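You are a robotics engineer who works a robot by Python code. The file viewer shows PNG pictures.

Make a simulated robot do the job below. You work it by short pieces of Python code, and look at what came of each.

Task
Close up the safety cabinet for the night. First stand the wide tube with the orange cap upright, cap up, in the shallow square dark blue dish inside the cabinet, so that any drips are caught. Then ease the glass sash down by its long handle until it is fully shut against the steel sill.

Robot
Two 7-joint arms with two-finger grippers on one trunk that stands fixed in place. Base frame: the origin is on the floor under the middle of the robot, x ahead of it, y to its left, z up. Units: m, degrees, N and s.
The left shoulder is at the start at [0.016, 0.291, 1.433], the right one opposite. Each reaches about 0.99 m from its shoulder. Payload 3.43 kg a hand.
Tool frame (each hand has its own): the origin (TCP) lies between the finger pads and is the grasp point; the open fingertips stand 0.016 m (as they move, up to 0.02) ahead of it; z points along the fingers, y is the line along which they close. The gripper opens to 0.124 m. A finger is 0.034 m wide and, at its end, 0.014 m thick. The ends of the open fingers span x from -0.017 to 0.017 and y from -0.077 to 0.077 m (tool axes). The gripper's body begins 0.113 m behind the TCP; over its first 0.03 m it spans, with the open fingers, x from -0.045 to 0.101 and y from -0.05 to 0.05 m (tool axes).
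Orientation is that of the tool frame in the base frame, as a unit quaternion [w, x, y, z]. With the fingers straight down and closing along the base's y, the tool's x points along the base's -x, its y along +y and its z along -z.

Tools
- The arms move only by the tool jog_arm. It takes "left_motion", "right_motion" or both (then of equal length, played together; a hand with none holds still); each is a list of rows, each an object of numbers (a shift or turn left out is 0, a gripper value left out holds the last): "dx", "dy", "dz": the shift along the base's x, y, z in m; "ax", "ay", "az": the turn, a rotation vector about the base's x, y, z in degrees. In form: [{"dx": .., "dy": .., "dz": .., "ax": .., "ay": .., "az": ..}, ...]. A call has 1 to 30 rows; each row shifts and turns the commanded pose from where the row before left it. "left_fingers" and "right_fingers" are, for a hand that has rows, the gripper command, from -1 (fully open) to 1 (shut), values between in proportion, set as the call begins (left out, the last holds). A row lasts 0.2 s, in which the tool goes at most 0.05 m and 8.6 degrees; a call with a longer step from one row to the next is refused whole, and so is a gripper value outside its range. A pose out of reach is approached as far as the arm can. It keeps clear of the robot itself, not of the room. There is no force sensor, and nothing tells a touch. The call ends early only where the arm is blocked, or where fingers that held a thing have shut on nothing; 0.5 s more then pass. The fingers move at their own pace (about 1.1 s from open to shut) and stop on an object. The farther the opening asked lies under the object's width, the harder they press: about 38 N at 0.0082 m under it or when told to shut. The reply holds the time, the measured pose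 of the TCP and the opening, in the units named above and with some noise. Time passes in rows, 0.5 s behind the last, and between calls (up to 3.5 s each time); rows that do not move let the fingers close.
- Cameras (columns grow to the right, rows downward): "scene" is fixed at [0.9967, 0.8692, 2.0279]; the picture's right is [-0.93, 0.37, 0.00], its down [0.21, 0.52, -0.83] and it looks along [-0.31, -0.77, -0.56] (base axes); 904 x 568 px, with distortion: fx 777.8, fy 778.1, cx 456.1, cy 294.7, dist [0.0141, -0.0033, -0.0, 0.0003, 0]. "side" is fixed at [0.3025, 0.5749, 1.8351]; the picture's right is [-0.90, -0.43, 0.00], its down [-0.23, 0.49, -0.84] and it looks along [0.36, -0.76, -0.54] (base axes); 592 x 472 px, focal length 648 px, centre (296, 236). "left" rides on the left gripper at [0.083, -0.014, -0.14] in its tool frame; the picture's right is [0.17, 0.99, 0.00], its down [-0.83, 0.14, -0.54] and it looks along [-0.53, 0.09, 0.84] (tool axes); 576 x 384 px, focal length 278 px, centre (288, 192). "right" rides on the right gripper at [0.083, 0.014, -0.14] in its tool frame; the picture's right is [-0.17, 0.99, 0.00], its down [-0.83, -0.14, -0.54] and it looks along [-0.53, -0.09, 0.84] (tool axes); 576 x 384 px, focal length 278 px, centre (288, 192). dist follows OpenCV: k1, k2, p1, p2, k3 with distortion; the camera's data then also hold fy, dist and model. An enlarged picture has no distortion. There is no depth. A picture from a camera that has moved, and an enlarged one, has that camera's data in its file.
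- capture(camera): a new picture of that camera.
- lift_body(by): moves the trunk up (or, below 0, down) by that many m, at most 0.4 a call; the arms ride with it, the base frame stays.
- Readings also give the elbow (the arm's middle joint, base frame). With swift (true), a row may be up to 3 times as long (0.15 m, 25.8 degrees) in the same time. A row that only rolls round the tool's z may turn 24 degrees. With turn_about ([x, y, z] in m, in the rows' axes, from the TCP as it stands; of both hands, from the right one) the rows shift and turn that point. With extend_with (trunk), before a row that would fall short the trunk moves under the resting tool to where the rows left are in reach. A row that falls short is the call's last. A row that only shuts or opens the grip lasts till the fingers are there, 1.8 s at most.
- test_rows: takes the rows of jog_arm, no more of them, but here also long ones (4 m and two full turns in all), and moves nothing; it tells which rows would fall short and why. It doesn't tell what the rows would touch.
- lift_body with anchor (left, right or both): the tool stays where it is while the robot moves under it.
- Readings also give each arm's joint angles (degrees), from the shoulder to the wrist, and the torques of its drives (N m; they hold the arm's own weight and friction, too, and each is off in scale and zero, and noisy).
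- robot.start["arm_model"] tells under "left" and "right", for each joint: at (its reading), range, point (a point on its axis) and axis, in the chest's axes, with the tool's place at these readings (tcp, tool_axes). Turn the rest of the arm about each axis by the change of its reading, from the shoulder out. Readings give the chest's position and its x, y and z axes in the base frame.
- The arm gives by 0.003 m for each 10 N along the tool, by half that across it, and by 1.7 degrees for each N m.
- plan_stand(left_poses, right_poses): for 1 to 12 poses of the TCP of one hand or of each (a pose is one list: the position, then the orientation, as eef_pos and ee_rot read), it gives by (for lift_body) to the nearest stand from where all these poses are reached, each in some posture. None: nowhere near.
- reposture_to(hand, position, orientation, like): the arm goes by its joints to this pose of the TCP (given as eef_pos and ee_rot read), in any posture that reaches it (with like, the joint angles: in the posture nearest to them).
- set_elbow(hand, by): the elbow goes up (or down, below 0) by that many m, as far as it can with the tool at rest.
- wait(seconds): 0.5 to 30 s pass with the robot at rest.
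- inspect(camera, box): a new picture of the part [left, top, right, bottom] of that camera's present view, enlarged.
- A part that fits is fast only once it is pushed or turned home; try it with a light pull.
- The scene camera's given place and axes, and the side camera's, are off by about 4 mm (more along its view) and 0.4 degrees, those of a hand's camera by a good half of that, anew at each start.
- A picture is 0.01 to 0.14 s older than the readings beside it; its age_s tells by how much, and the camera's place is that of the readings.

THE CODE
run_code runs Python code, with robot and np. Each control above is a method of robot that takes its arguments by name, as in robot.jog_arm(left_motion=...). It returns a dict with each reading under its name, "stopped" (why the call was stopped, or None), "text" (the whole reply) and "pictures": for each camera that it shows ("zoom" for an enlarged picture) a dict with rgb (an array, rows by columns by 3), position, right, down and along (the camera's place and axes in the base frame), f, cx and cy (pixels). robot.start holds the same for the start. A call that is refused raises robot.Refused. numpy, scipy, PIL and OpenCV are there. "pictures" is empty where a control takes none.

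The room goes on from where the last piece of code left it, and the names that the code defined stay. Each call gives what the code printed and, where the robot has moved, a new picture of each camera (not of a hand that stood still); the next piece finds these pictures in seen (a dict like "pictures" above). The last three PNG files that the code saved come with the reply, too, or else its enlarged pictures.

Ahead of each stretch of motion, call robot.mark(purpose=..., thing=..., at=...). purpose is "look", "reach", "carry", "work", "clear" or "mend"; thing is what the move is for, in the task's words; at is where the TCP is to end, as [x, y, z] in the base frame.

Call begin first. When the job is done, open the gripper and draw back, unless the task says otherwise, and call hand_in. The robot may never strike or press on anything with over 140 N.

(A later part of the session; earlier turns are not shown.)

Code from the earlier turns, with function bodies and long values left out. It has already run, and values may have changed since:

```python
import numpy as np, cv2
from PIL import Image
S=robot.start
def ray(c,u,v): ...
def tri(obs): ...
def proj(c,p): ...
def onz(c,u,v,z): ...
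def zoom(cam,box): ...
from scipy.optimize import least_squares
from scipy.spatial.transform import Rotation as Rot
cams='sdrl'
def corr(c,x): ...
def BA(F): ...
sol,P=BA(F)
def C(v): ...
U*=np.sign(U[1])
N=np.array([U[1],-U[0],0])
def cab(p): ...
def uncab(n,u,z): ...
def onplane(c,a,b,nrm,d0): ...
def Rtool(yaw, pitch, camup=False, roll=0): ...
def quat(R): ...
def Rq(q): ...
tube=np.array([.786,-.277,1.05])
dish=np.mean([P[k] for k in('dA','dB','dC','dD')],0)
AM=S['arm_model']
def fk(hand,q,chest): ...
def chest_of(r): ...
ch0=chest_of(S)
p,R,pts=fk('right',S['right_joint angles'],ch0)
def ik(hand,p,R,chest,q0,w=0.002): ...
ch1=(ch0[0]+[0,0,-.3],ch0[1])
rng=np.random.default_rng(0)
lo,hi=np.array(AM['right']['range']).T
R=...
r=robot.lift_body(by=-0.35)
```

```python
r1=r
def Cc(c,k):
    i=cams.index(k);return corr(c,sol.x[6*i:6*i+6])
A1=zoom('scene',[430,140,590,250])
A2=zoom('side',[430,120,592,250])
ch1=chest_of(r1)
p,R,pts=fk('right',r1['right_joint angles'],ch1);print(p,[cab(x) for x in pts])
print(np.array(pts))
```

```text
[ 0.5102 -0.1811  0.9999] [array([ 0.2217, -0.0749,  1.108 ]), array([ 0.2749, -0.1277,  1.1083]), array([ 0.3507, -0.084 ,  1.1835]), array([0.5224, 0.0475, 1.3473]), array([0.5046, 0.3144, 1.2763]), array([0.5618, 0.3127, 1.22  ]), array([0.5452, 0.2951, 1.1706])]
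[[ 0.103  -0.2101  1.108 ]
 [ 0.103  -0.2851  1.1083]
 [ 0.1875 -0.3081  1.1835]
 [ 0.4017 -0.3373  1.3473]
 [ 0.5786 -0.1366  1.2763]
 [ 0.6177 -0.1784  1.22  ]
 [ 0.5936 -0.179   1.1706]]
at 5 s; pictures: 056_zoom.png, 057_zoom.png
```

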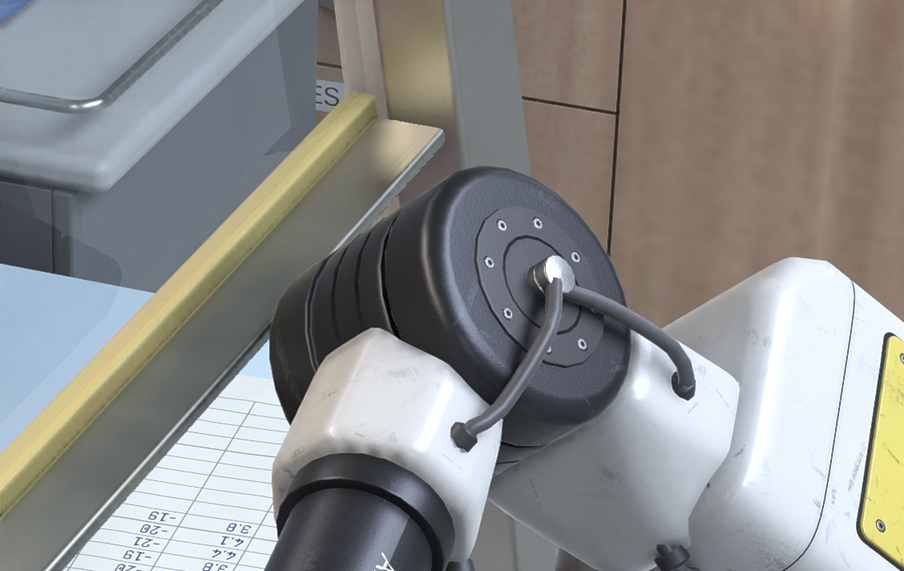

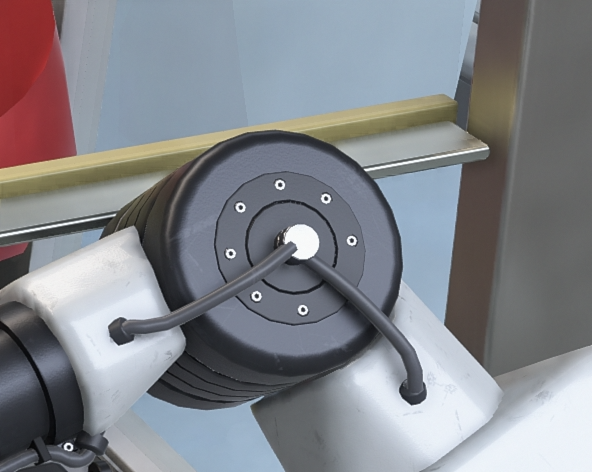

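```python
a1=Cc(A1,'s');a2=Cc(A2,'d')
hR2=tri([(a1,442,130),(a2,487,147)]);print('handle',cab(hR2[0]),hR2[1])
print('railF',cab(tri([(a1,373,97),(a2,454,102)])[0]))
ef=tri([(a1,539,279),(a2,288,249)]);print('elbow face',ef)
def fkT(hand,q,chest):
    m=AM[hand];cp,cR=chest
    R=np.eye(3);t=np.zeros(3);pts=[];axs=[]
    for i in range(7):
        p=np.array(m['point'][i]);a=np.array(m['axis'][i]);a=a/np.linalg.norm(a)
        pts.append(cp+cR@(R@p+t));axs.append(cR@R@a)
        th=np.radians(q[i]-m['at'][i]);K=np.array([[0,-a[2],a[1]],[a[2],0,-a[0]],[-a[1],a[0],0]])
        Ri=np.eye(3)+np.sin(th)*K+(1-np.cos(th))*K@K
        t=t+R@(p-Ri@p);R=R@Ri
    return cp+cR@(R@np.array(m['tcp'])+t),cR@R@np.array(m['tool_axes']).T,np.array(pts),np.array(axs)
p,R,pts,axs=fkT('right',r1['right_joint angles'],ch1)
print('face along axis',(ef[0]-pts[3])@axs[3],'elbow reading along axis',(np.array(r1['right_elbow'])-pts[3])@axs[3],axs[3])
pl,Rl,ptsl,axsl=fkT('left',r1['left_joint angles'],ch1)
print((np.array(r1['left_elbow'])-ptsl[3])@axsl[3])
def spheres(hand,q,chest,w=0.124):
    p,R,pts,axs=fkT(hand,q,chest);o=[]
    sh,el,w5,w6,w7=pts[1],pts[3],pts[4],pts[5],pts[6]
    for t,r in((0.3,.08),(0.5,.085),(0.65,.085),(0.82,.055)):o.append([*(sh+(el-sh)*t),r])
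    for s in(-.045,-.015,.02):o.append([*(el+axs[3]*s),.058])
    for t in(.2,.35,.5,.65,.8):o.append([*(el+(w5-el)*t),.048])
    for s in(-.025,.025):o.append([*(w5+axs[4]*s),.055])
    for s in(-.02,.02):o.append([*(w6+axs[5]*s),.05])
    o.append([*w7,.042])
    for v,r in(((0,0.02,-.14),.045),((0,-0.02,-.14),.045),((.095,0,-.155),.032),((.08,0,-.13),.025)):o.append([*(p+R@v),r])
    for s in(-1,1):
        for z in(0,-.03,-.06,-.09):
            y=(w/2+.007)+(0.035-(w/2+.007))*(-z/.11)
            o.append([*(p+R@[0,s*y,z]),.02])
    return np.array(o)
def overlay(cam,k,sets,name):
    c=Cc(seen[cam],k);im=np.ascontiguousarray(seen[cam]['rgb']).copy()
    for sp in sets:
        for s in sp:
            uv=proj(c,s[:3]);z=(s[:3]-c['position'])@c['along']
            cv2.circle(im,(int(uv[0]),int(uv[1])),int(c['f']*s[3]/z),(0,255,0),1)
    Image.fromarray(im).save(name)
sr=spheres('right',r1['right_joint angles'],ch1);sl=spheres('left',r1['left_joint angles'],ch1)
overlay('scene','s',[sr,sl],'o1.png');overlay('side','d',[sr,sl],'o2.png')
```

```text
handle [ 0.5914 -0.1324  1.3468] [0.0001, 0.0001]
railF [ 0.6235 -0.1366  1.3545]
elbow face (array([ 0.3821, -0.3061,  1.3824]), [0.0015, 0.0015])
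face along axis 0.050902835127922784 elbow reading along axis -0.012801502084889695 [-0.4263  0.6114  0.6666]
8.649782304745503e-05
at 5 s; pictures: o1.png, o2.png
```

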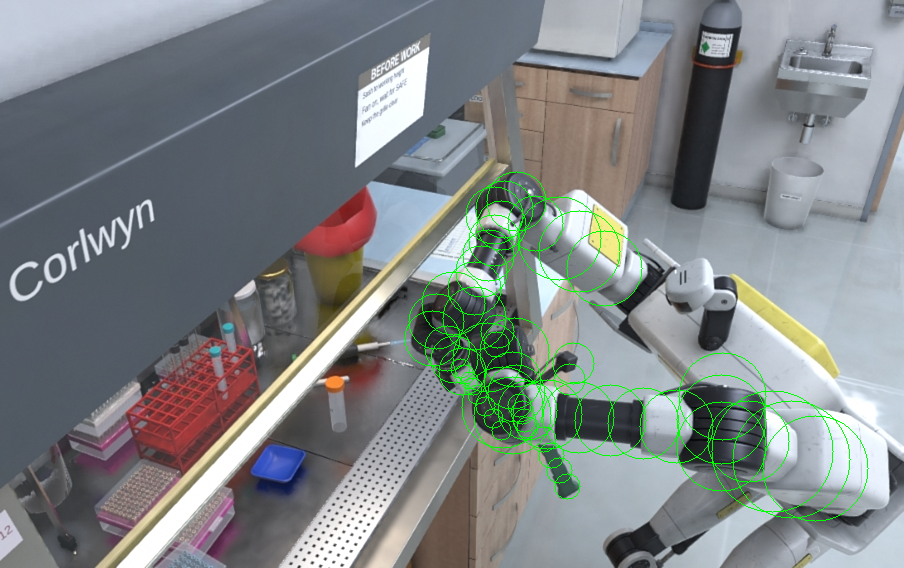

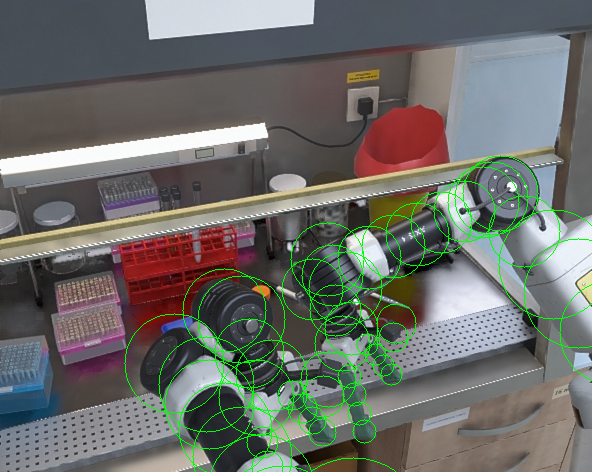

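```python
def spheres(hand,q,chest,w=0.124):
    p,R,pts,axs=fkT(hand,q,chest);o=[];nm=[]
    sh,el,w5,w6,w7=pts[1],pts[3]+(axs[3]*-0.0128 if hand=='right' else 0),pts[4],pts[5],pts[6]
    def add(n,c,r):o.append([*c,r]);nm.append(n)
    for t,r in((0.3,.08),(0.5,.085),(0.65,.085),(0.82,.055)):add('upper',sh+(el-sh)*t,r)
    for s in(-.04,0,.04):add('elbow',el+axs[3]*s,.055)
    for t in(.2,.35,.5,.65,.8):add('fore',el+(w5-el)*t,.045)
    for s in(-.025,.025):add('w5',w5+axs[4]*s,.055)
    for s in(-.02,.02):add('w6',w6+axs[5]*s,.05)
    add('w7',w7,.042)
    for v,r in(((0,0.02,-.14),.045),((0,-0.02,-.14),.045),((.09,0,-.15),.03)):add('body',p+R@v,r)
    for s in(-1,1):
        for z in(0,-.03,-.06,-.09):
            y=(w/2+.007)+(0.035-(w/2+.007))*(-z/.11)
            add('finger',p+R@[0,s*y,z],.02)
    global SN;SN=nm
    return np.array(o)
def seg2(P_,a,b):
    a=np.array(a);b=np.array(b);d=b-a;t=np.clip((P_-a)@d/(d@d),0,1);return np.linalg.norm(P_-a-t[:,None]*d,axis=1)
TT=np.tan(np.radians(10))
def env(sp,hz=1.3468):
    n=sp[:,:3]@N;u=sp[:,:3]@U;z=sp[:,2];P_=np.c_[n,z];hn=0.590+(hz-1.3468)*TT
    D={}
    D['handle']=seg2(P_,(hn+.003,hz-.003),(hn+.035,hz-.009))-.004
    D['glass']=seg2(P_,(hn+.034,hz-.03),(hn+.034+.8*TT,hz+.77))-.007
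    D['housing']=np.hypot(np.maximum(.55-n,0),np.maximum(1.57-z,0))
    D['post']=np.hypot(np.maximum((.517+TT*(z-.93)-n)*.985,0),np.maximum(u+.141,0))
    D['sill']=np.hypot(np.maximum(.505-n,0),np.maximum(z-.93,0))
    D['top']=np.hypot(np.maximum(.57-n,0),np.maximum(z-.961,0))
    return {k:v-sp[:,3] for k,v in D.items()}
def worst(sp,hz=1.3468,skip=(),k=3):
    D=env(sp,hz);L={}
    for o,v in D.items():
        for i in range(len(v)):
            if SN[i] in skip:continue
            key=SN[i]+'/'+o;L[key]=min(L.get(key,9),v[i])
    return [(a,round(float(b),3)) for a,b in sorted(L.items(),key=lambda x:x[1])[:k]]
def armarm(a,b):return float((np.linalg.norm(a[:,None,:3]-b[None,:,:3],axis=2)-a[:,None,3]-b[None,:,3]).min())
qr=np.array(r1['right_joint angles']);ql=np.array(r1['left_joint angles'])
print(worst(spheres('right',qr,ch1),k=6))
sl=spheres('left',ql,ch1)
def jac(hand,q,chest):
    p,R,pts,axs=fkT(hand,q,chest);return p,R,np.r_[np.cross(axs,p-pts).T,axs.T]
def ikf(hand,p,R,chest,q0,fix=None,it=60):
    lo,hi=np.array(AM[hand]['range']).T;q=np.array(q0,float)
    for _ in range(it):
        a,b,J=jac(hand,q,chest);e=np.r_[p-a,Rot.from_matrix(R@b.T).as_rotvec()]
        if np.linalg.norm(e)<1e-5:break
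        free=np.ones(7,bool)
        if fix is not None:free[fix]=False
        for _ in range(4):
            Jf=J*free;dq=np.degrees(Jf.T@np.linalg.solve(Jf@Jf.T+1e-4*np.eye(6),e))
            bad=((q>=hi)&(dq>0))|((q<=lo)&(dq<0))
            if not bad.any():break
            free&=~bad
        dq*=min(1,15/max(1e-9,np.abs(dq).max()));q=np.clip(q+dq,lo,hi)
    return q,np.linalg.norm(e)
Pt=np.array([.786,-.277,1.035]);Pd=np.array([.918,-.2056,1.038])
for nm,pp in(('tube',Pt),('dish',Pd+[0,0,.04])):
  for yaw in(-15,-30,-45):
    for q3 in(-147,-120,-90,-60):
        q,e=ikf('right',pp,Rtool(yaw,30,True),ch1,[150,10,q3,90,-60,0,-20],fix=2)
        if e<1e-3:
            sp=spheres('right',q,ch1,.06);print(nm,yaw,np.round(q),worst(sp,skip=('finger',)),round(armarm(sp,sl),3))
```

```text
[('elbow/handle', -0.014), ('elbow/glass', 0.001), ('fore/handle', 0.02), ('w5/handle', 0.029), ('finger/top', 0.031), ('w5/glass', 0.044)]
tube -15 [ 162.   28. -120.  104.  -68.  -33.   -3.] [('elbow/handle', -0.033), ('elbow/glass', -0.025), ('fore/glass', 0.002)] 0.163
tube -30 [ 160.   17. -120.   94.  -83.  -28.   15.] [('elbow/handle', -0.007), ('elbow/glass', -0.001), ('fore/glass', 0.027)] 0.1
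tube -45 [ 169.   -6. -147.   85.  -71.   -2.   32.] [('elbow/handle', 0.041), ('elbow/glass', 0.067), ('fore/handle', 0.086)] 0.041
dish -15 [ 166.    0. -147.   69.  -43.   -5.   -3.] [('w5/glass', 0.015), ('elbow/handle', 0.015), ('w5/handle', 0.023)] 0.109
dish -15 [ 156.   10. -120.   65.  -58.  -20.  -21.] [('w5/glass', -0.008), ('w5/handle', 0.009), ('elbow/handle', 0.019)] 0.114
dish -15 [143.  15. -90.  62. -67. -40. -38.] [('w5/glass', -0.016), ('w5/handle', 0.008), ('fore/glass', 0.019)] 0.138
dish -15 [129.  14. -60.  61. -69. -61. -58.] [('w5/glass', 0.001), ('w5/handle', 0.024), ('fore/glass', 0.039)] 0.166
dish -30 [ 159.  -10. -147.   51.  -59.    2.    2.] [('w5/handle', 0.045), ('w5/glass', 0.047), ('w6/glass', 0.063)] 0.059
dish -30 [ 152.   -3. -120.   45.  -71.  -19.  -15.] [('w5/glass', 0.016), ('w5/handle', 0.017), ('fore/handle', 0.058)] 0.064
dish -30 [143.   2. -90.  41. -75. -45. -30.] [('w5/glass', -0.012), ('w5/handle', 0.007), ('fore/glass', 0.034)] 0.093
dish -30 [132.   4. -60.  44. -71. -72. -50.] [('w5/glass', 0.006), ('w5/handle', 0.022), ('fore/glass', 0.037)] 0.133
dish -45 [135.  -8. -60.  20. -55. -78. -58.] [('w5/glass', 0.022), ('w5/handle', 0.035), ('w6/glass', 0.05)] 0.105
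at 5 s; pictures: none, as the robot has not moved
```

```python
for nm,pp in(('tube',Pt),('dish',Pd+[0,0,.035])):
 for pitch in(10,20,30):
  for yaw in(-20,-30,-40,-50):
    for q3 in(-147,-135):
        q,e=ikf('right',pp,Rtool(yaw,pitch,True),ch1,[150,0,q3,80,-60,0,10],fix=2)
        if e<1e-3:
            sp=spheres('right',q,ch1,.06);print(nm,pitch,yaw,np.round(q),worst(sp,skip=('finger',)),round(armarm(sp,sl),3))
print('other branches')
for nm,pp in(('tube',Pt),('dish',Pd+[0,0,.035])):
  for yaw in(-10,-30):
    L=[]
    for k in range(60):
        q,e=ikf('right',pp,Rtool(yaw,20,True),ch1,rng.uniform(lo,hi))
        if e<1e-3:
            sp=spheres('right',q,ch1,.06);L.append((worst(sp,skip=('finger',))[0][1],np.round(q),worst(sp,skip=('finger',),k=2)))
    L.sort(key=lambda x:-x[0])
    for l in L[:4]:print(nm,yaw,l[1],l[2])
```

```text
tube 10 -20 [ 167.    5. -147.  108.  -69.  -47.   36.] [('elbow/handle', -0.002), ('elbow/glass', 0.017), ('fore/handle', 0.053)] 0.092
tube 10 -20 [ 161.   13. -135.  107.  -79.  -53.   30.] [('elbow/glass', -0.0), ('elbow/handle', 0.0), ('fore/glass', 0.044)] 0.097
tube 10 -30 [ 165.   -3. -147.  101.  -78.  -36.   44.] [('elbow/handle', 0.027), ('elbow/glass', 0.045), ('body/top', 0.053)] 0.046
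tube 10 -40 [ 162.   -8. -147.   91.  -84.  -25.   45.] [('body/top', 0.054), ('elbow/handle', 0.054), ('w7/top', 0.066)] 0.015
tube 20 -20 [ 167.   16. -135.  106.  -68.  -40.   18.] [('elbow/glass', -0.017), ('elbow/handle', -0.017), ('fore/handle', 0.02)] 0.119
tube 20 -30 [ 165.    8. -135.   99.  -78.  -32.   29.] [('elbow/handle', 0.003), ('elbow/glass', 0.008), ('fore/handle', 0.044)] 0.068
tube 20 -40 [ 167.   -6. -147.   92.  -74.  -16.   38.] [('elbow/handle', 0.041), ('elbow/glass', 0.064), ('body/top', 0.077)] 0.028
tube 20 -50 [ 163.  -10. -147.   80.  -82.   -8.   37.] [('elbow/handle', 0.063), ('body/top', 0.077), ('elbow/glass', 0.079)] 0.007
tube 30 -20 [ 170.   17. -135.  103.  -62.  -26.   10.] [('elbow/handle', -0.025), ('elbow/glass', -0.02), ('fore/handle', 0.006)] 0.141
tube 30 -30 [ 168.   10. -135.   96.  -71.  -20.   20.] [('elbow/handle', -0.012), ('elbow/glass', 0.003), ('fore/handle', 0.029)] 0.096
tube 30 -40 [ 165.    4. -135.   88.  -78.  -14.   26.] [('elbow/handle', 0.011), ('elbow/glass', 0.024), ('fore/handle', 0.051)] 0.057
tube 30 -50 [ 166.   -8. -147.   79.  -75.    2.   32.] [('elbow/handle', 0.049), ('elbow/glass', 0.072), ('fore/handle', 0.094)] 0.031
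dish 10 -20 [ 160.   -4. -147.   74.  -53.  -32.   10.] [('elbow/handle', 0.041), ('elbow/glass', 0.048), ('fore/handle', 0.076)] 0.073
dish 10 -20 [ 156.    2. -135.   73.  -57.  -40.    1.] [('elbow/glass', 0.041), ('elbow/handle', 0.044), ('fore/handle', 0.067)] 0.079
dish 10 -30 [ 155.  -11. -147.   60.  -64.  -25.   14.] [('elbow/handle', 0.082), ('elbow/glass', 0.086), ('body/top', 0.091)] 0.051
dish 10 -30 [ 152.   -6. -135.   59.  -68.  -35.    6.] [('elbow/glass', 0.083), ('elbow/handle', 0.087), ('body/top', 0.091)] 0.055
dish 10 -40 [ 147.  -18. -147.   38.  -73.  -19.    8.] [('body/top', 0.091), ('body/glass', 0.097), ('w7/top', 0.103)] 0.044
dish 10 -40 [ 145.  -15. -135.   36.  -75.  -30.    1.] [('body/top', 0.091), ('body/glass', 0.097), ('w7/top', 0.103)] 0.056
dish 20 -20 [ 163.   -3. -147.   71.  -50.  -18.    6.] [('elbow/handle', 0.032), ('elbow/glass', 0.045), ('w5/glass', 0.062)] 0.084
dish 20 -20 [ 159.    2. -135.   69.  -56.  -25.   -3.] [('elbow/glass', 0.033), ('elbow/handle', 0.036), ('w5/glass', 0.05)] 0.089
dish 20 -30 [ 158.  -10. -147.   58.  -61.  -12.    9.] [('elbow/handle', 0.07), ('elbow/glass', 0.078), ('w5/glass', 0.083)] 0.058
dish 20 -30 [ 155.   -6. -135.   56.  -66.  -21.    1.] [('w5/glass', 0.069), ('elbow/glass', 0.073), ('w5/handle', 0.074)] 0.057
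dish 20 -40 [ 149.  -18. -147.   34.  -71.   -7.    2.] [('body/glass', 0.086), ('w5/glass', 0.096), ('w5/handle', 0.098)] 0.051
dish 20 -40 [ 147.  -15. -135.   31.  -73.  -17.   -4.] [('w5/glass', 0.08), ('w5/handle', 0.083), ('body/glass', 0.086)] 0.047
dish 30 -20 [ 164.   -3. -147.   65.  -48.   -3.    1.] [('w5/glass', 0.029), ('elbow/handle', 0.03), ('w5/handle', 0.034)] 0.091
dish 30 -20 [ 160.    2. -135.   63.  -55.  -11.   -8.] [('w5/glass', 0.018), ('w5/handle', 0.024), ('elbow/handle', 0.033)] 0.09
dish 30 -30 [ 159.  -10. -147.   51.  -59.    2.    3.] [('w5/handle', 0.049), ('w5/glass', 0.049), ('elbow/handle', 0.067)] 0.061
dish 30 -30 [ 156.   -6. -135.   48.  -65.   -7.   -5.] [('w5/glass', 0.036), ('w5/handle', 0.036), ('w6/glass', 0.069)] 0.059
other branches
tube -10 [ 84. -23.   1. 109.  77. -59.  98.] [('elbow/sill', 0.058), ('fore/sill', 0.065)]
tube -10 [ 84. -22.  -0. 109.  78. -60.  98.] [('elbow/sill', 0.054), ('fore/sill', 0.063)]
tube -10 [ 84. -22.  -0. 109.  78. -60.  98.] [('elbow/sill', 0.054), ('fore/sill', 0.062)]
tube -10 [ 84. -18.  -5. 108.  81. -62. 101.] [('elbow/sill', 0.032), ('fore/sill', 0.046)]
tube -30 [ 129.   28. -104.  100.   75. -112. -150.] [('upper/post', 0.025), ('w5/top', 0.032)]
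tube -30 [ 169.    2. -144.  100.  -70.  -27.   32.] [('elbow/handle', 0.008), ('elbow/glass', 0.032)]
tube -30 [ 161.   11. -128.   98.  -84.  -36.   27.] [('elbow/handle', 0.006), ('elbow/glass', 0.007)]
tube -30 [ 161.   11. -129.   98.  -83.  -35.   27.] [('elbow/handle', 0.006), ('elbow/glass', 0.006)]
dish -10 [127.  23. -72.  76. -52. -60. -62.] [('upper/post', 0.052), ('elbow/top', 0.054)]
dish -10 [ 98. -23.   3.  76.  54. -50. 130.] [('elbow/sill', 0.031), ('fore/sill', 0.067)]
dish -10 [ 98. -23.   2.  76.  54. -50. 131.] [('elbow/sill', 0.03), ('fore/sill', 0.067)]
dish -10 [ 98. -23.   2.  76.  54. -50. 131.] [('elbow/sill', 0.03), ('fore/sill', 0.067)]
dish -30 [ 156.   -7. -139.   57.  -64.  -18.    4.] [('elbow/handle', 0.071), ('elbow/glass', 0.073)]
dish -30 [ 155.   -5. -135.   56.  -66.  -21.    1.] [('w5/glass', 0.068), ('elbow/glass', 0.073)]
dish -30 [ 153.   -3. -128.   55.  -68.  -27.   -3.] [('w5/glass', 0.06), ('w5/handle', 0.066)]
dish -30 [107. -23.  -8.  53.  71. -36. 146.] [('elbow/sill', 0.057), ('body/glass', 0.088)]
at 5 s; pictures: none, as the robot has not moved
```

```python
print(cab(r1['left_eef_pos']),cab(r1['right_eef_pos']))
def hn(hz):return 0.590+(hz-1.3468)*TT
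for u in(.52,.62):
 for pitch in(20,35):
  for cu in(True,):
   for hz in(1.38,1.15,.95):
    pp=uncab(hn(hz)+.005,u,hz+.02);L=[]
    for q3 in range(-147,148,21):
        for q0 in([160,5,q3,67,0,0,0],[110,5,q3,67,0,-60,0],[110,5,q3,67,0,60,0]):
            q,e=ikf('left',pp,Rtool(-45.2,pitch,cu),ch1,q0,fix=2)
            if e<1e-3:L.append(np.round(q).astype(int).tolist());break
    print(u,pitch,cu,hz,len(L),L[:7])
```

```text
[0.3092 0.4355 1.1277] [0.4879 0.2327 0.9998]
0.52 20 True 1.38 5 [[166, 6, -84, 49, -51, 13, -72], [160, 3, -63, 43, -62, 0, -87], [155, -1, -42, 37, -69, -16, -99], [150, -5, -21, 35, -72, -34, -111], [147, -11, 0, 36, -71, -54, -123]]
0.52 20 True 1.15 5 [[158, 25, -105, 95, -25, -9, -56], [145, 26, -84, 93, -39, -13, -66], [132, 22, -63, 92, -52, -20, -76], [121, 15, -42, 89, -66, -30, -86], [112, 3, -21, 86, -79, -43, -97]]
0.52 20 True 0.95 8 [[161, 14, -147, 106, 17, -26, -54], [149, 26, -126, 106, 1, -25, -66], [135, 32, -105, 106, -12, -25, -76], [120, 33, -84, 106, -24, -27, -86], [105, 30, -63, 105, -35, -31, -95], [92, 22, -42, 104, -48, -36, -105], [82, 8, -21, 102, -62, -45, -118]]
0.52 35 True 1.38 0 []
0.52 35 True 1.15 4 [[163, 17, -105, 82, -39, 9, -54], [152, 18, -84, 79, -56, 0, -65], [141, 14, -63, 76, -70, -11, -75], [131, 8, -42, 72, -83, -26, -83]]
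0.52 35 True 0.95 6 [[168, 8, -147, 101, 3, -9, -40], [157, 20, -126, 101, -16, -11, -52], [144, 26, -105, 100, -32, -14, -62], [130, 27, -84, 99, -46, -19, -71], [116, 24, -63, 97, -59, -26, -80], [104, 16, -42, 95, -73, -36, -89]]
0.62 20 True 1.38 2 [[167, 2, -105, 29, -38, 37, -70], [160, -19, 63, 17, 47, -62, 98]]
0.62 20 True 1.15 7 [[165, 23, -126, 83, -7, 5, -54], [154, 28, -105, 82, -23, 3, -66], [143, 29, -84, 81, -37, -2, -78], [132, 26, -63, 79, -49, -9, -88], [122, 19, -42, 76, -61, -19, -99], [115, 10, -21, 73, -72, -33, -110], [112, -2, 0, 70, -81, -49, -121]]
0.62 20 True 0.95 9 [[156, 22, -147, 94, 18, -11, -59], [146, 31, -126, 94, 3, -10, -71], [134, 36, -105, 94, -10, -10, -82], [121, 37, -84, 93, -22, -12, -91], [108, 34, -63, 92, -34, -16, -101], [97, 27, -42, 91, -46, -22, -111], [88, 15, -21, 89, -59, -31, -123]]
0.62 35 True 1.38 0 []
0.62 35 True 1.15 5 [[168, 16, -126, 71, -20, 23, -52], [159, 19, -105, 68, -40, 18, -67], [149, 19, -84, 64, -56, 8, -80], [141, 16, -63, 60, -68, -4, -91], [134, 11, -42, 55, -78, -20, -101]]
0.62 35 True 0.95 7 [[162, 16, -147, 89, 4, 2, -49], [153, 25, -126, 89, -14, 1, -62], [141, 30, -105, 88, -30, -2, -73], [129, 31, -84, 86, -43, -8, -83], [118, 28, -63, 84, -55, -15, -93], [107, 21, -42, 81, -67, -26, -102], [100, 11, -21, 78, -79, -39, -112]]
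at 5 s; pictures: none, as the robot has not moved
```

```python
def rows_from(poses,p0,R0):
    out=[]
    for p,R in poses:
        d=p-p0;a=np.degrees(Rot.from_matrix(R@R0.T).as_rotvec())
        out.append(dict(dx=float(d[0]),dy=float(d[1]),dz=float(d[2]),ax=float(a[0]),ay=float(a[1]),az=float(a[2])));p0,R0=p,R
    return out
def rowmax(rows):return round(max(np.linalg.norm([r['dx'],r['dy'],r['dz']]) for r in rows),4),round(max(np.linalg.norm([r['ax'],r['ay'],r['az']]) for r in rows),2)
def nullrange(hand,q,chest,steps=14):
    lo,hi=np.array(AM[hand]['range']).T;p,R,J=jac(hand,q,chest);out=[q]
    v0=np.linalg.svd(J)[2][-1]
    for sg in(1,-1):
        qq=q.copy();v=v0*sg
        for k in range(steps):
            vv=np.linalg.svd(jac(hand,qq,chest)[2])[2][-1];v=vv*np.sign(vv@v)
            qn=qq+v*3
            if (qn<lo).any() or (qn>hi).any():break
            qq,e=ikf(hand,p,R,chest,qn,it=3);out.append(qq)
    return out
Rg=Rtool(-42,22,True);Ppre=Pt-0.075*Rg[:,2]
qpre,e=ikf('right',Ppre,Rg,ch1,[165,-5,-144,95,-75,-15,38],fix=2);print(qpre,e)
for pit,yaw,back in((22,-42,.075),(18,-40,.075),(15,-35,.075),(20,-35,.06)):
    R_=Rtool(yaw,pit,True);d=R_[:,2].copy();d[2]=0;d/=np.linalg.norm(d)
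    for pp in(Pt-back*d,Pt):
        q,e=ikf('right',pp,R_,ch1,[165,-5,-144,95,-75,-15,38]);nr=nullrange('right',q,ch1)
        print(pit,yaw,np.round(q),round(e,4),len(nr),[worst(spheres('right',x,ch1),k=1) for x in (nr[0],nr[-1])])
```

```text
[ 170.      -11.8591 -144.       91.9185  -77.9677   -7.1025   41.6976] 0.029064114121224158
22 -42 [ 169.  -10. -139.   97.  -83.   -9.   45.] 0.0 1 [[('finger/top', 0.054)], [('finger/top', 0.054)]]
22 -42 [ 167.   -5. -145.   89.  -76.  -13.   36.] 0.0 7 [[('elbow/handle', 0.038)], [('elbow/handle', 0.029)]]
18 -40 [ 169.  -11. -141.  100.  -84.  -13.   49.] 0.0 1 [[('finger/top', 0.054)], [('finger/top', 0.054)]]
18 -40 [ 166.   -6. -146.   92.  -77.  -18.   39.] 0.0 5 [[('elbow/handle', 0.041)], [('elbow/handle', 0.031)]]
15 -35 [ 170.  -10. -142.  106.  -84.  -20.   53.] 0.0 1 [[('finger/top', 0.054)], [('finger/top', 0.054)]]
15 -35 [ 167.   -5. -147.   97.  -76.  -25.   41.] 0.0 6 [[('elbow/handle', 0.034)], [('elbow/handle', 0.024)]]
20 -35 [ 170.   -5. -139.  104.  -81.  -19.   45.] 0.0 2 [[('elbow/handle', 0.042)], [('elbow/handle', 0.037)]]
20 -35 [ 169.   -2. -146.   96.  -72.  -21.   36.] 0.0 8 [[('elbow/handle', 0.026)], [('elbow/handle', 0.016)]]
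at 5 s; pictures: none, as the robot has not moved
```

```python
from scipy.optimize import minimize
chN=(np.array([0.09,-0.0005,1.118]),Rot.from_euler('y',37.4,degrees=True).as_matrix())
def clr(q,w=0.124,ch=None):
    sp=spheres('right',q,ch or chN,w);D=env(sp);return np.min(list(D.values()),0),sp
def best_pose(pp,pitch,mg):
    def parts(x):
        q=x[:7];p,R,_,_=fkT('right',q,chN);Rt=Rtool(x[7],pitch,True)
        return np.r_[(p-pp)*100,Rot.from_matrix(R@Rt.T).as_rotvec()*50]
    def ineq(x):
        c,sp=clr(x[:7]);return (c[:20]-x[8]/100)*100
    s=minimize(lambda x:-x[8],[165,-5,-142,85,-76,-13,36,-42,2],bounds=[(a+mg,b-mg) for a,b in zip(lo,hi)]+[(-70,10),(-5,10)],constraints=[dict(type='eq',fun=parts),dict(type='ineq',fun=ineq)],method='SLSQP')
    return s.x,s.success
for pit in(10,20,30,38):
    for nm,pp in(('tube',Pt),('tube up',Pt+[0,0,.02]),('dish',Pd+[0,0,.035])):
        x,ok=best_pose(pp,pit,4);print(nm,pit,np.round(x,1),ok)
```

```text
tube 10 [ 164.7    1.1 -143.   103.2  -80.   -40.6   41.6  -26.7    1.2] True
tube up 10 [ 166.    -5.1 -143.    92.9  -80.   -23.7   40.8  -38.2    3.4] False
dish 10 [ 153.2  -10.9 -142.    56.   -68.3  -27.3   10.7  -32.     9.1] True
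tube 20 [ 165.4   -5.4 -143.    88.6  -80.   -15.9   37.   -42.2    3.5] True
tube up 20 [ 166.    -6.8 -143.    84.5  -80.   -11.4   35.7  -44.7    4.1] False
dish 20 [ 153.7  -13.2 -143.    46.8  -68.2  -11.9    5.   -35.3    8.7] True
tube 30 [ 164.8   -7.1 -143.    76.2  -80.    -0.1   30.3  -51.2    4.4] True
tube up 30 [ 166.    -7.9 -143.    75.5  -80.     1.    31.   -51.9    4.7] False
dish 30 [ 146.4  -19.  -143.    19.1  -72.3    3.   -11.2  -39.1    5.6] True
tube 38 [ 164.2   -7.  -143.    68.1  -80.     9.6   25.   -55.4    4.4] True
tube up 38 [ 166.    -8.4 -143.    68.3  -80.     9.9   28.5  -57.6    4.9] False
dish 38 [ 145.2  -19.  -143.    10.   -71.7   13.8  -21.6  -34.7    2.4] True
at 5 s; pictures: none, as the robot has not moved
```

```python
PIT=27
xg,ok=best_pose(Pt,PIT,4.5);print(xg,ok);qg=xg[:7]
K=10
def tubeclr(sp):
    d=np.hypot(np.hypot(sp[:,0]-.786,sp[:,1]+.277),np.maximum(sp[:,2]-1.07,0));return d-sp[:,3]-.018
def resid(x):
    Q=np.vstack([qr,x.reshape(K-1,7),qg]);out=[(np.diff(Q,axis=0)*[.06,.06,.04,.04,.02,.02,.015]).ravel(),(np.diff(Q,2,axis=0)*.08).ravel()]
    for k in range(1,K):
        c,sp=clr(Q[k]);need=np.full(len(c),min(0.045,0.02*k));need[-8:]=0.03
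        out+= [np.maximum(need-c,0)*150,np.maximum(.02-tubeclr(sp),0)*150]
    return np.concatenate(out)
x0=np.clip(np.linspace(qr,qg,K+1)[1:-1],lo+4.1,hi-4.1)
lb=np.tile(lo+4,(K-1,1));ub=np.tile(hi-4,(K-1,1));lb[0]-=2;ub[0]+=2
s=least_squares(resid,x0.ravel(),bounds=(lb.ravel(),ub.ravel()),max_nfev=25)
Q=np.vstack([qr,s.x.reshape(K-1,7),qg])
for q in Q:
    p,R,pts,_=fkT('right',q,chN);sp=spheres('right',q,chN)
    print(np.round(q),cab(p),'yaw %.0f pitch %.0f'%(np.degrees(np.arctan2(R[1,2],R[0,2])),-np.degrees(np.arcsin(R[2,2]))),'ytilt %.0f'%np.degrees(np.arcsin(R[2,1])),worst(sp,k=2),round(tubeclr(sp).min(),3),round(armarm(sp,sl),3))
```

```text
[ 165.4003   -6.0689 -142.5      81.0986  -79.5      -5.4289   32.1796
  -47.7673    3.8598] True
[ 169.   12. -128.   88.  -84.   65.  145.] [0.4938 0.2321 0.9964] yaw -179 pitch 64 ytilt -0 [('elbow/handle', -0.016), ('elbow/glass', -0.006)] 0.166 0.108
[ 166.    2. -121.   82.  -81.   55.  130.] [0.4578 0.3145 0.9826] yaw -161 pitch 74 ytilt 2 [('elbow/handle', 0.019), ('finger/sill', 0.03)] 0.198 0.021
[ 165.   -2. -117.   78.  -80.   46.  114.] [0.4509 0.373  0.9803] yaw -135 pitch 83 ytilt 0 [('finger/sill', 0.03), ('finger/top', 0.034)] 0.193 -0.011
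[ 165.   -3. -115.   75.  -79.   37.   99.] [0.4735 0.4149 0.9917] yaw -47 pitch 83 ytilt -7 [('finger/top', 0.03), ('elbow/handle', 0.047)] 0.186 -0.02
[ 165.   -4. -116.   72.  -79.   28.   85.] [0.5159 0.4415 1.0091] yaw -26 pitch 74 ytilt -16 [('finger/top', 0.047), ('elbow/handle', 0.048)] 0.172 -0.02
[ 166.   -4. -118.   70.  -78.   21.   73.] [0.5658 0.4537 1.028 ] yaw -26 pitch 65 ytilt -23 [('finger/top', 0.044), ('elbow/handle', 0.046)] 0.155 -0.017
[ 166.   -4. -122.   69.  -79.   14.   61.] [0.613  0.4526 1.0421] yaw -31 pitch 56 ytilt -27 [('finger/top', 0.03), ('elbow/handle', 0.045)] 0.136 -0.014
[ 166.   -5. -126.   71.  -79.    9.   52.] [0.65   0.4392 1.0401] yaw -37 pitch 49 ytilt -24 [('finger/top', 0.031), ('elbow/handle', 0.046)] 0.087 -0.014
[ 165.   -6. -131.   74.  -79.    4.   45.] [0.6817 0.4187 1.033 ] yaw -42 pitch 41 ytilt -18 [('finger/top', 0.031), ('elbow/handle', 0.046)] 0.045 -0.001
[ 165.   -6. -137.   77.  -80.   -1.   38.] [0.7132 0.3933 1.0286] yaw -45 pitch 34 ytilt -9 [('finger/top', 0.037), ('elbow/handle', 0.045)] 0.02 0.006
[ 165.   -6. -142.   81.  -80.   -5.   32.] [0.7503 0.3627 1.035 ] yaw -48 pitch 27 ytilt 0 [('elbow/handle', 0.039), ('finger/top', 0.054)] 0.027 0.026
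at 5 s; pictures: none, as the robot has not moved
```

```python
from scipy.interpolate import CubicSpline
for q in Q[1:]:
    nr=nullrange('right',q,chN);w=[worst(spheres('right',x,chN),skip=('finger',),k=1)[0] for x in nr]
    print(len(nr),'q3',round(min(x[2] for x in nr)),round(max(x[2] for x in nr)),min(w,key=lambda t:t[1]),max(w,key=lambda t:t[1]))
Qs=CubicSpline(np.arange(K+1),Q)
Plw=uncab(.43,.66,1.26);Rlw=Rtool(-45.2,22,True)
qlw,e=ikf('left',Plw,Rlw,chN,[150,25,-80,95,-35,0,-75],fix=2);print(qlw,e)
NR=24
tr=np.linspace(0,7,NR+1)[1:];tl=np.linspace(0,1,NR+1)[1:];tl=1-(1-tl)**1.15
QL=[ql+(qlw-ql)*t for t in tl]
Pr=[fkT('right',Qs(t),chN)[:2] for t in tr];Pl=[fkT('left',q,chN)[:2] for q in QL]
for i in range(0,NR,2):print(i,cab(Pl[i][0]),cab(Pr[i][0]),round(armarm(spheres('left',QL[i],chN),spheres('right',Qs(tr[i]),chN)),3),worst(spheres('left',QL[i],chN),k=1))
rr=rows_from(Pr,np.array(r1['right_eef_pos']),Rq(r1['right_ee_rot']));rl=rows_from(Pl,np.array(r1['left_eef_pos']),Rq(r1['left_ee_rot']))
print(rowmax(rr),rowmax(rl))
print(robot.test_rows(left_motion=rl,right_motion=rr)['text'])
```

```text
6 q3 -126 -119 ('elbow/handle', 0.018) ('elbow/handle', 0.02)
9 q3 -125 -114 ('elbow/handle', 0.039) ('elbow/handle', 0.043)
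9 q3 -124 -112 ('elbow/handle', 0.046) ('elbow/handle', 0.05)
9 q3 -124 -111 ('elbow/handle', 0.047) ('elbow/handle', 0.052)
9 q3 -126 -113 ('elbow/handle', 0.046) ('elbow/handle', 0.051)
8 q3 -128 -117 ('elbow/handle', 0.045) ('elbow/handle', 0.05)
9 q3 -135 -121 ('elbow/handle', 0.045) ('elbow/handle', 0.055)
9 q3 -140 -126 ('elbow/handle', 0.045) ('elbow/handle', 0.059)
9 q3 -147 -133 ('elbow/handle', 0.043) ('elbow/handle', 0.065)
6 q3 -146 -137 ('elbow/handle', 0.035) ('elbow/handle', 0.045)
[153.0971  43.2754 -80.      87.6832 -49.1116   9.6053 -75.126 ] 8.295836205889938e-07
0 [0.3187 0.4115 1.1363] [0.4812 0.2593 0.9918] 0.063 [('w6/handle', 0.143)]
2 [0.3332 0.3729 1.1657] [0.4609 0.3058 0.9839] -0.011 [('w6/handle', 0.146)]
4 [0.3567 0.3495 1.2003] [0.4506 0.3436 0.9797] -0.052 [('w6/handle', 0.153)]
6 [0.3857 0.3427 1.2345] [0.4513 0.375  0.9806] -0.05 [('finger/handle', 0.145)]
8 [0.416  0.3518 1.264 ] [0.462  0.401  0.9863] -0.046 [('finger/handle', 0.105)]
10 [0.4441 0.3749 1.286 ] [0.4811 0.4217 0.995 ] -0.064 [('finger/handle', 0.075)]
12 [0.4665 0.4093 1.299 ] [0.5061 0.4372 1.0053] -0.052 [('finger/handle', 0.056)]
14 [0.4807 0.4518 1.3032] [0.5343 0.4477 1.0162] -0.05 [('finger/handle', 0.051)]
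16 [0.4851 0.4995 1.2998] [0.5637 0.4535 1.0273] -0.029 [('finger/handle', 0.06)]
18 [0.4792 0.5492 1.2907] [0.5924 0.4548 1.0372] -0.004 [('finger/handle', 0.08)]
20 [0.4637 0.5981 1.2783] [0.6182 0.4515 1.0427] 0.035 [('finger/handle', 0.109)]
22 [0.4412 0.6426 1.2653] [0.6401 0.4441 1.0419] 0.08 [('finger/handle', 0.144)]
(np.float64(0.0286), np.float64(8.94)) (np.float64(0.0272), np.float64(8.33))
left hand would fall short: row 4 (row 4: the arm would meet the other arm; short by 0.013 m and 4.0 degrees; another posture of the arm reaches the last pose; with extend_with the robot looks for a place from which the rows are in reach)
right hand would fall short: row 4 (row 4: the arm would meet the other arm; short by 0.012 m and 4.0 degrees; the last pose is in reach with the trunk moved by 0.1 m; with extend_with the robot looks for a place from which the rows are in reach)
at 5 s; pictures: scene, side
```

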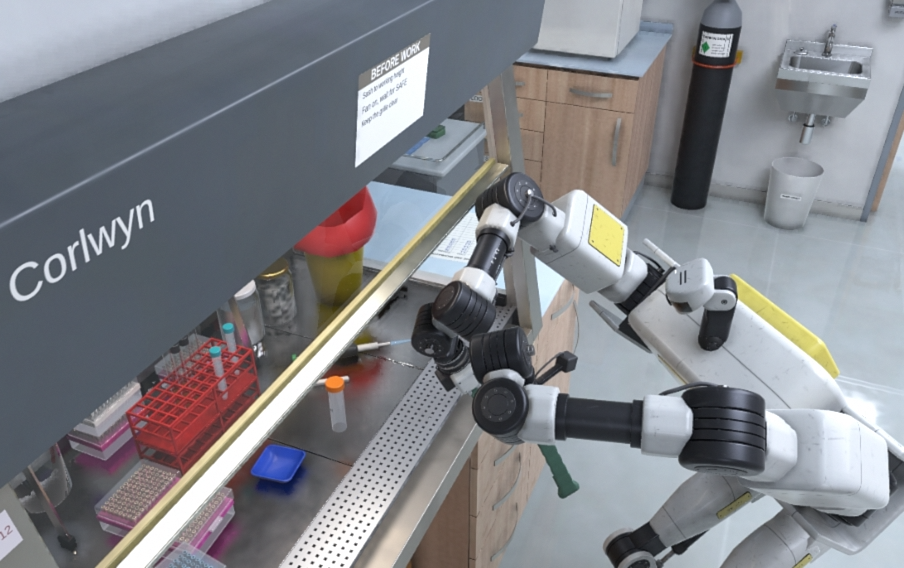

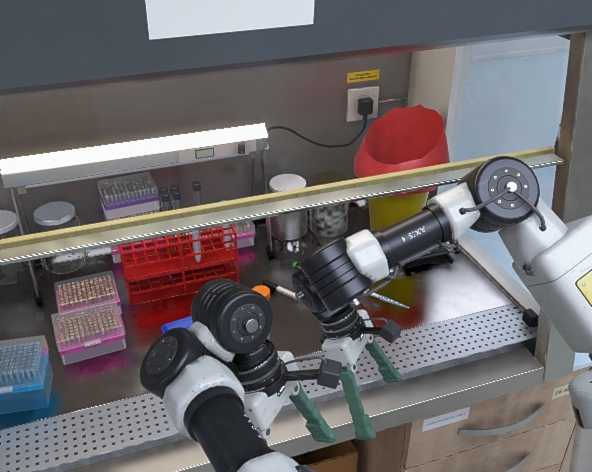

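```python
KL=8;TR_END=6.0
SR=[spheres('right',Qs(t),chN) for t in np.linspace(0,TR_END,KL+1)]
Plw=uncab(.44,.65,1.27)
qlw,e=ikf('left',Plw,Rlw,chN,[150,25,-90,95,-35,0,-75],fix=2);print(qlw,e)
def residl(x):
    Q_=np.vstack([ql,x.reshape(KL-1,7),qlw]);out=[(np.diff(Q_,axis=0)*[.05,.05,.04,.04,.025,.025,.02]).ravel(),(np.diff(Q_,2,axis=0)*.08).ravel()]
    ps=[]
    for k in range(KL+1):
        ps.append(fkT('left',Q_[k],chN)[0])
        if 0<k<KL:
            a=spheres('left',Q_[k],chN,.124 if k<2 else .03);b=SR[k]
            d=(np.linalg.norm(a[:,None,:3]-b[None,:,:3],axis=2)-a[:,None,3]-b[None,:,3]).min(1)
            out.append(np.maximum(.08-d,0)*120)
    out.append(np.diff(ps,axis=0).ravel()*15)
    return np.concatenate(out)
x0=np.linspace(ql,qlw,KL+1)[1:-1];x0[:,1]+=15;x0=np.clip(x0,lo+4.1,hi-4.1)
s=least_squares(residl,x0.ravel(),bounds=(np.tile(lo+4,KL-1),np.tile(hi-4,KL-1)),max_nfev=25)
QLk=np.vstack([ql,s.x.reshape(KL-1,7),qlw]);QLs=CubicSpline(np.linspace(0,1,KL+1),QLk)
NR=26
tt=np.linspace(0,1,NR+1)[1:]
Pr=[fkT('right',Qs(t*TR_END),chN)[:2] for t in tt];Pl=[fkT('left',QLs(t),chN)[:2] for t in tt]
def blend(poses,p0,R0,pm,Rm,n):
    # fade out the offset between the reading and the model over the first n rows
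    dp=p0-pm;dr=Rot.from_matrix(R0@Rm.T).as_rotvec();o=[]
    for i,(p,R) in enumerate(poses):
        f=max(0,1-(i+1)/n);o.append((p+f*dp,Rot.from_rotvec(f*dr).as_matrix()@R))
    return o
Pr=blend(Pr,np.array(r1['right_eef_pos']),Rq(r1['right_ee_rot']),*fkT('right',qr,chN)[:2],4)
Pl=blend(Pl,np.array(r1['left_eef_pos']),Rq(r1['left_ee_rot']),*fkT('left',ql,chN)[:2],4)
for i in range(0,NR,2):print(i,np.round(QLs(tt[i])),cab(Pl[i][0]),cab(Pr[i][0]),round(armarm(spheres('left',QLs(tt[i]),chN),spheres('right',Qs(tt[i]*TR_END),chN)),3),worst(spheres('left',QLs(tt[i]),chN),k=1))
rr=rows_from(Pr,np.array(r1['right_eef_pos']),Rq(r1['right_ee_rot']));rl=rows_from(Pl,np.array(r1['left_eef_pos']),Rq(r1['left_ee_rot']))
print(rowmax(rr),rowmax(rl))
print(robot.test_rows(left_motion=rl,right_motion=rr)['text'])
```

```text
[159.7942  41.8733 -90.      87.6191 -42.9407  11.9897 -70.295 ] 4.716479111457323e-07
0 [ 166.   11. -132.   67.   72.  112.  -63.] [0.3083 0.4491 1.132 ] [0.4793 0.2544 0.9953] 0.102 [('w6/handle', 0.156)]
2 [ 162.   19. -130.   66.   61.  105.  -64.] [0.3128 0.4716 1.1401] [0.4649 0.2924 0.9869] 0.081 [('w6/handle', 0.186)]
4 [ 159.   25. -127.   67.   51.   98.  -65.] [0.3223 0.4919 1.149 ] [0.4546 0.3248 0.9813] 0.059 [('w6/handle', 0.218)]
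6 [ 156.   31. -124.   68.   42.   91.  -66.] [0.3338 0.5131 1.1583] [0.4497 0.3527 0.9794] 0.058 [('finger/handle', 0.236)]
8 [ 154.   35. -120.   70.   32.   84.  -67.] [0.3463 0.5345 1.1673] [0.4517 0.3767 0.9808] 0.074 [('finger/handle', 0.225)]
10 [ 153.   39. -117.   72.   22.   78.  -67.] [0.3601 0.5529 1.1777] [0.4599 0.3975 0.9852] 0.094 [('finger/handle', 0.214)]
12 [ 153.   41. -113.   75.   13.   70.  -68.] [0.375  0.5678 1.1897] [0.4735 0.4149 0.9917] 0.084 [('finger/handle', 0.203)]
14 [ 153.   43. -110.   77.    4.   63.  -69.] [0.3899 0.5815 1.2021] [0.4914 0.429  0.9993] 0.071 [('finger/handle', 0.191)]
16 [ 154.   44. -106.   80.   -5.   55.  -69.] [0.4041 0.5946 1.2145] [0.5123 0.44   1.0077] 0.062 [('finger/handle', 0.179)]
18 [ 155.   45. -102.   82.  -14.   46.  -70.] [0.417  0.6074 1.2268] [0.5348 0.4478 1.0164] 0.058 [('finger/handle', 0.168)]
20 [156.  45. -99.  84. -22.  37. -70.] [0.428 0.62  1.239] [0.558  0.4527 1.0252] 0.059 [('finger/handle', 0.158)]
22 [158.  44. -95.  85. -31.  27. -70.] [0.4359 0.6323 1.2512] [0.5811 0.4548 1.0335] 0.065 [('finger/handle', 0.15)]
24 [159.  43. -92.  87. -39.  17. -70.] [0.4398 0.6443 1.2636] [0.6029 0.4541 1.0401] 0.074 [('finger/handle', 0.146)]
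(np.float64(0.0237), np.float64(7.16)) (np.float64(0.0143), np.float64(10.39))
right hand would fall short: row 8 (row 8: the arm would meet the robot's body; short by 0.005 m and 2.0 degrees; another posture of the arm reaches the last pose; with extend_with the robot looks for a place from which the rows are in reach)
at 5 s; pictures: scene, side
```

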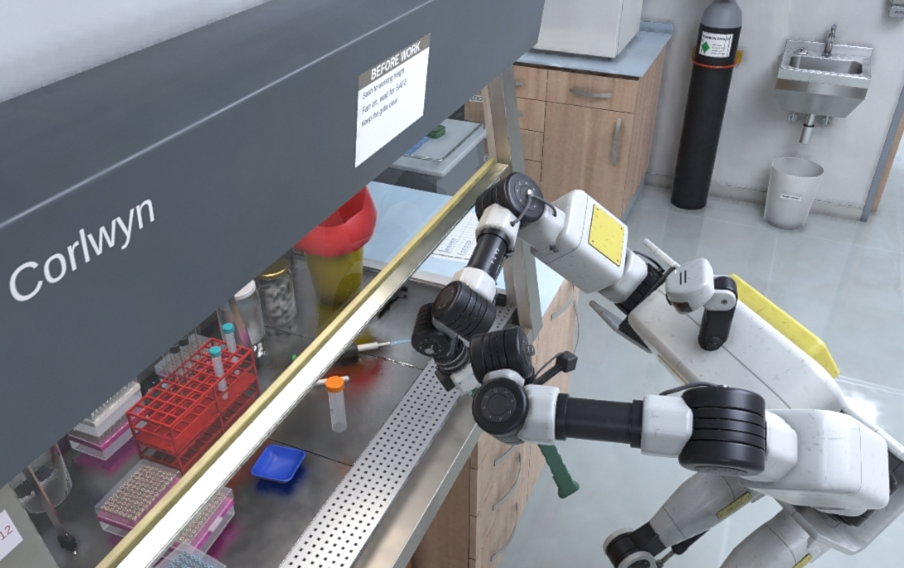

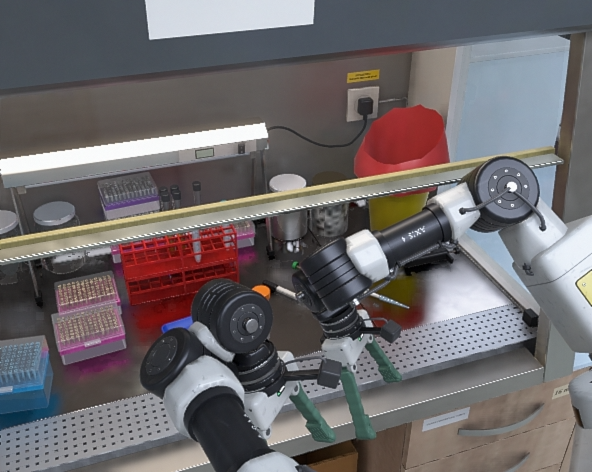

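```python
p0r=np.array(r1['right_eef_pos']);R0r=Rq(r1['right_ee_rot']);p0l=np.array(r1['left_eef_pos']);R0l=Rq(r1['left_ee_rot'])
def probe(Qlist,nl=10):
    n=len(Qlist)
    Pr=[fkT('right',q,ch1)[:2] for q in Qlist]
    Pl=[fkT('left',QLs(min(.5,.5*(i+1)/3)),ch1)[:2] for i in range(n)]
    return robot.test_rows(left_motion=rows_from(Pl,p0l,R0l),right_motion=rows_from(Pr,p0r,R0r))['text']
import re
for qa in([167,4,-120,82,-82,45,115],[167,4,-144,85,-80,0,40],[160,4,-130,70,-75,0,30],[152,4,-130,55,-70,-10,10],[140,4,-100,45,-70,-20,0]):
    qa=np.array(qa,float)
    L=list(np.linspace(qr,qa,13)[1:])+[qa+np.array([0,-k,0,0,0,0,0]) for k in range(1,19)]
    t=probe(L);m=re.search(r'row (\d+)',t)
    print(qa,t[:130],'q2 there',None if not m else L[int(m.group(1))-1][1])
```

```text
[ 167.    4. -120.   82.  -82.   45.  115.] right hand would fall short: row 19, 20, 21, 22, 23, 24, 25, 26, 27, 28, 29, 30 (row 19: the arm would meet the robot's body; shor q2 there -3.0
[ 167.    4. -144.   85.  -80.    0.   40.] right hand would fall short: row 20, 21, 22, 23, 24, 25, 26, 27, 28, 29, 30 (row 20: the arm would meet the robot's body; short by q2 there -4.0
[ 160.    4. -130.   70.  -75.    0.   30.] right hand would fall short: row 19, 23, 24, 25, 26, 27, 28, 29, 30 (row 19: the arm would meet the robot's body; short by 0.01 m  q2 there -3.0
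[ 152.    4. -130.   55.  -70.  -10.   10.] right hand would fall short: row 19 (row 19: the arm would meet the robot's body; short by 0.01 m and 1.0 degrees; another posture q2 there -3.0
[ 140.    4. -100.   45.  -70.  -20.    0.] right hand would fall short: row 26 (row 26: the arm would meet the robot's body; short by 0.006 m and 0.0 degrees; another postur q2 there -10.0
at 5 s; pictures: scene, side
```

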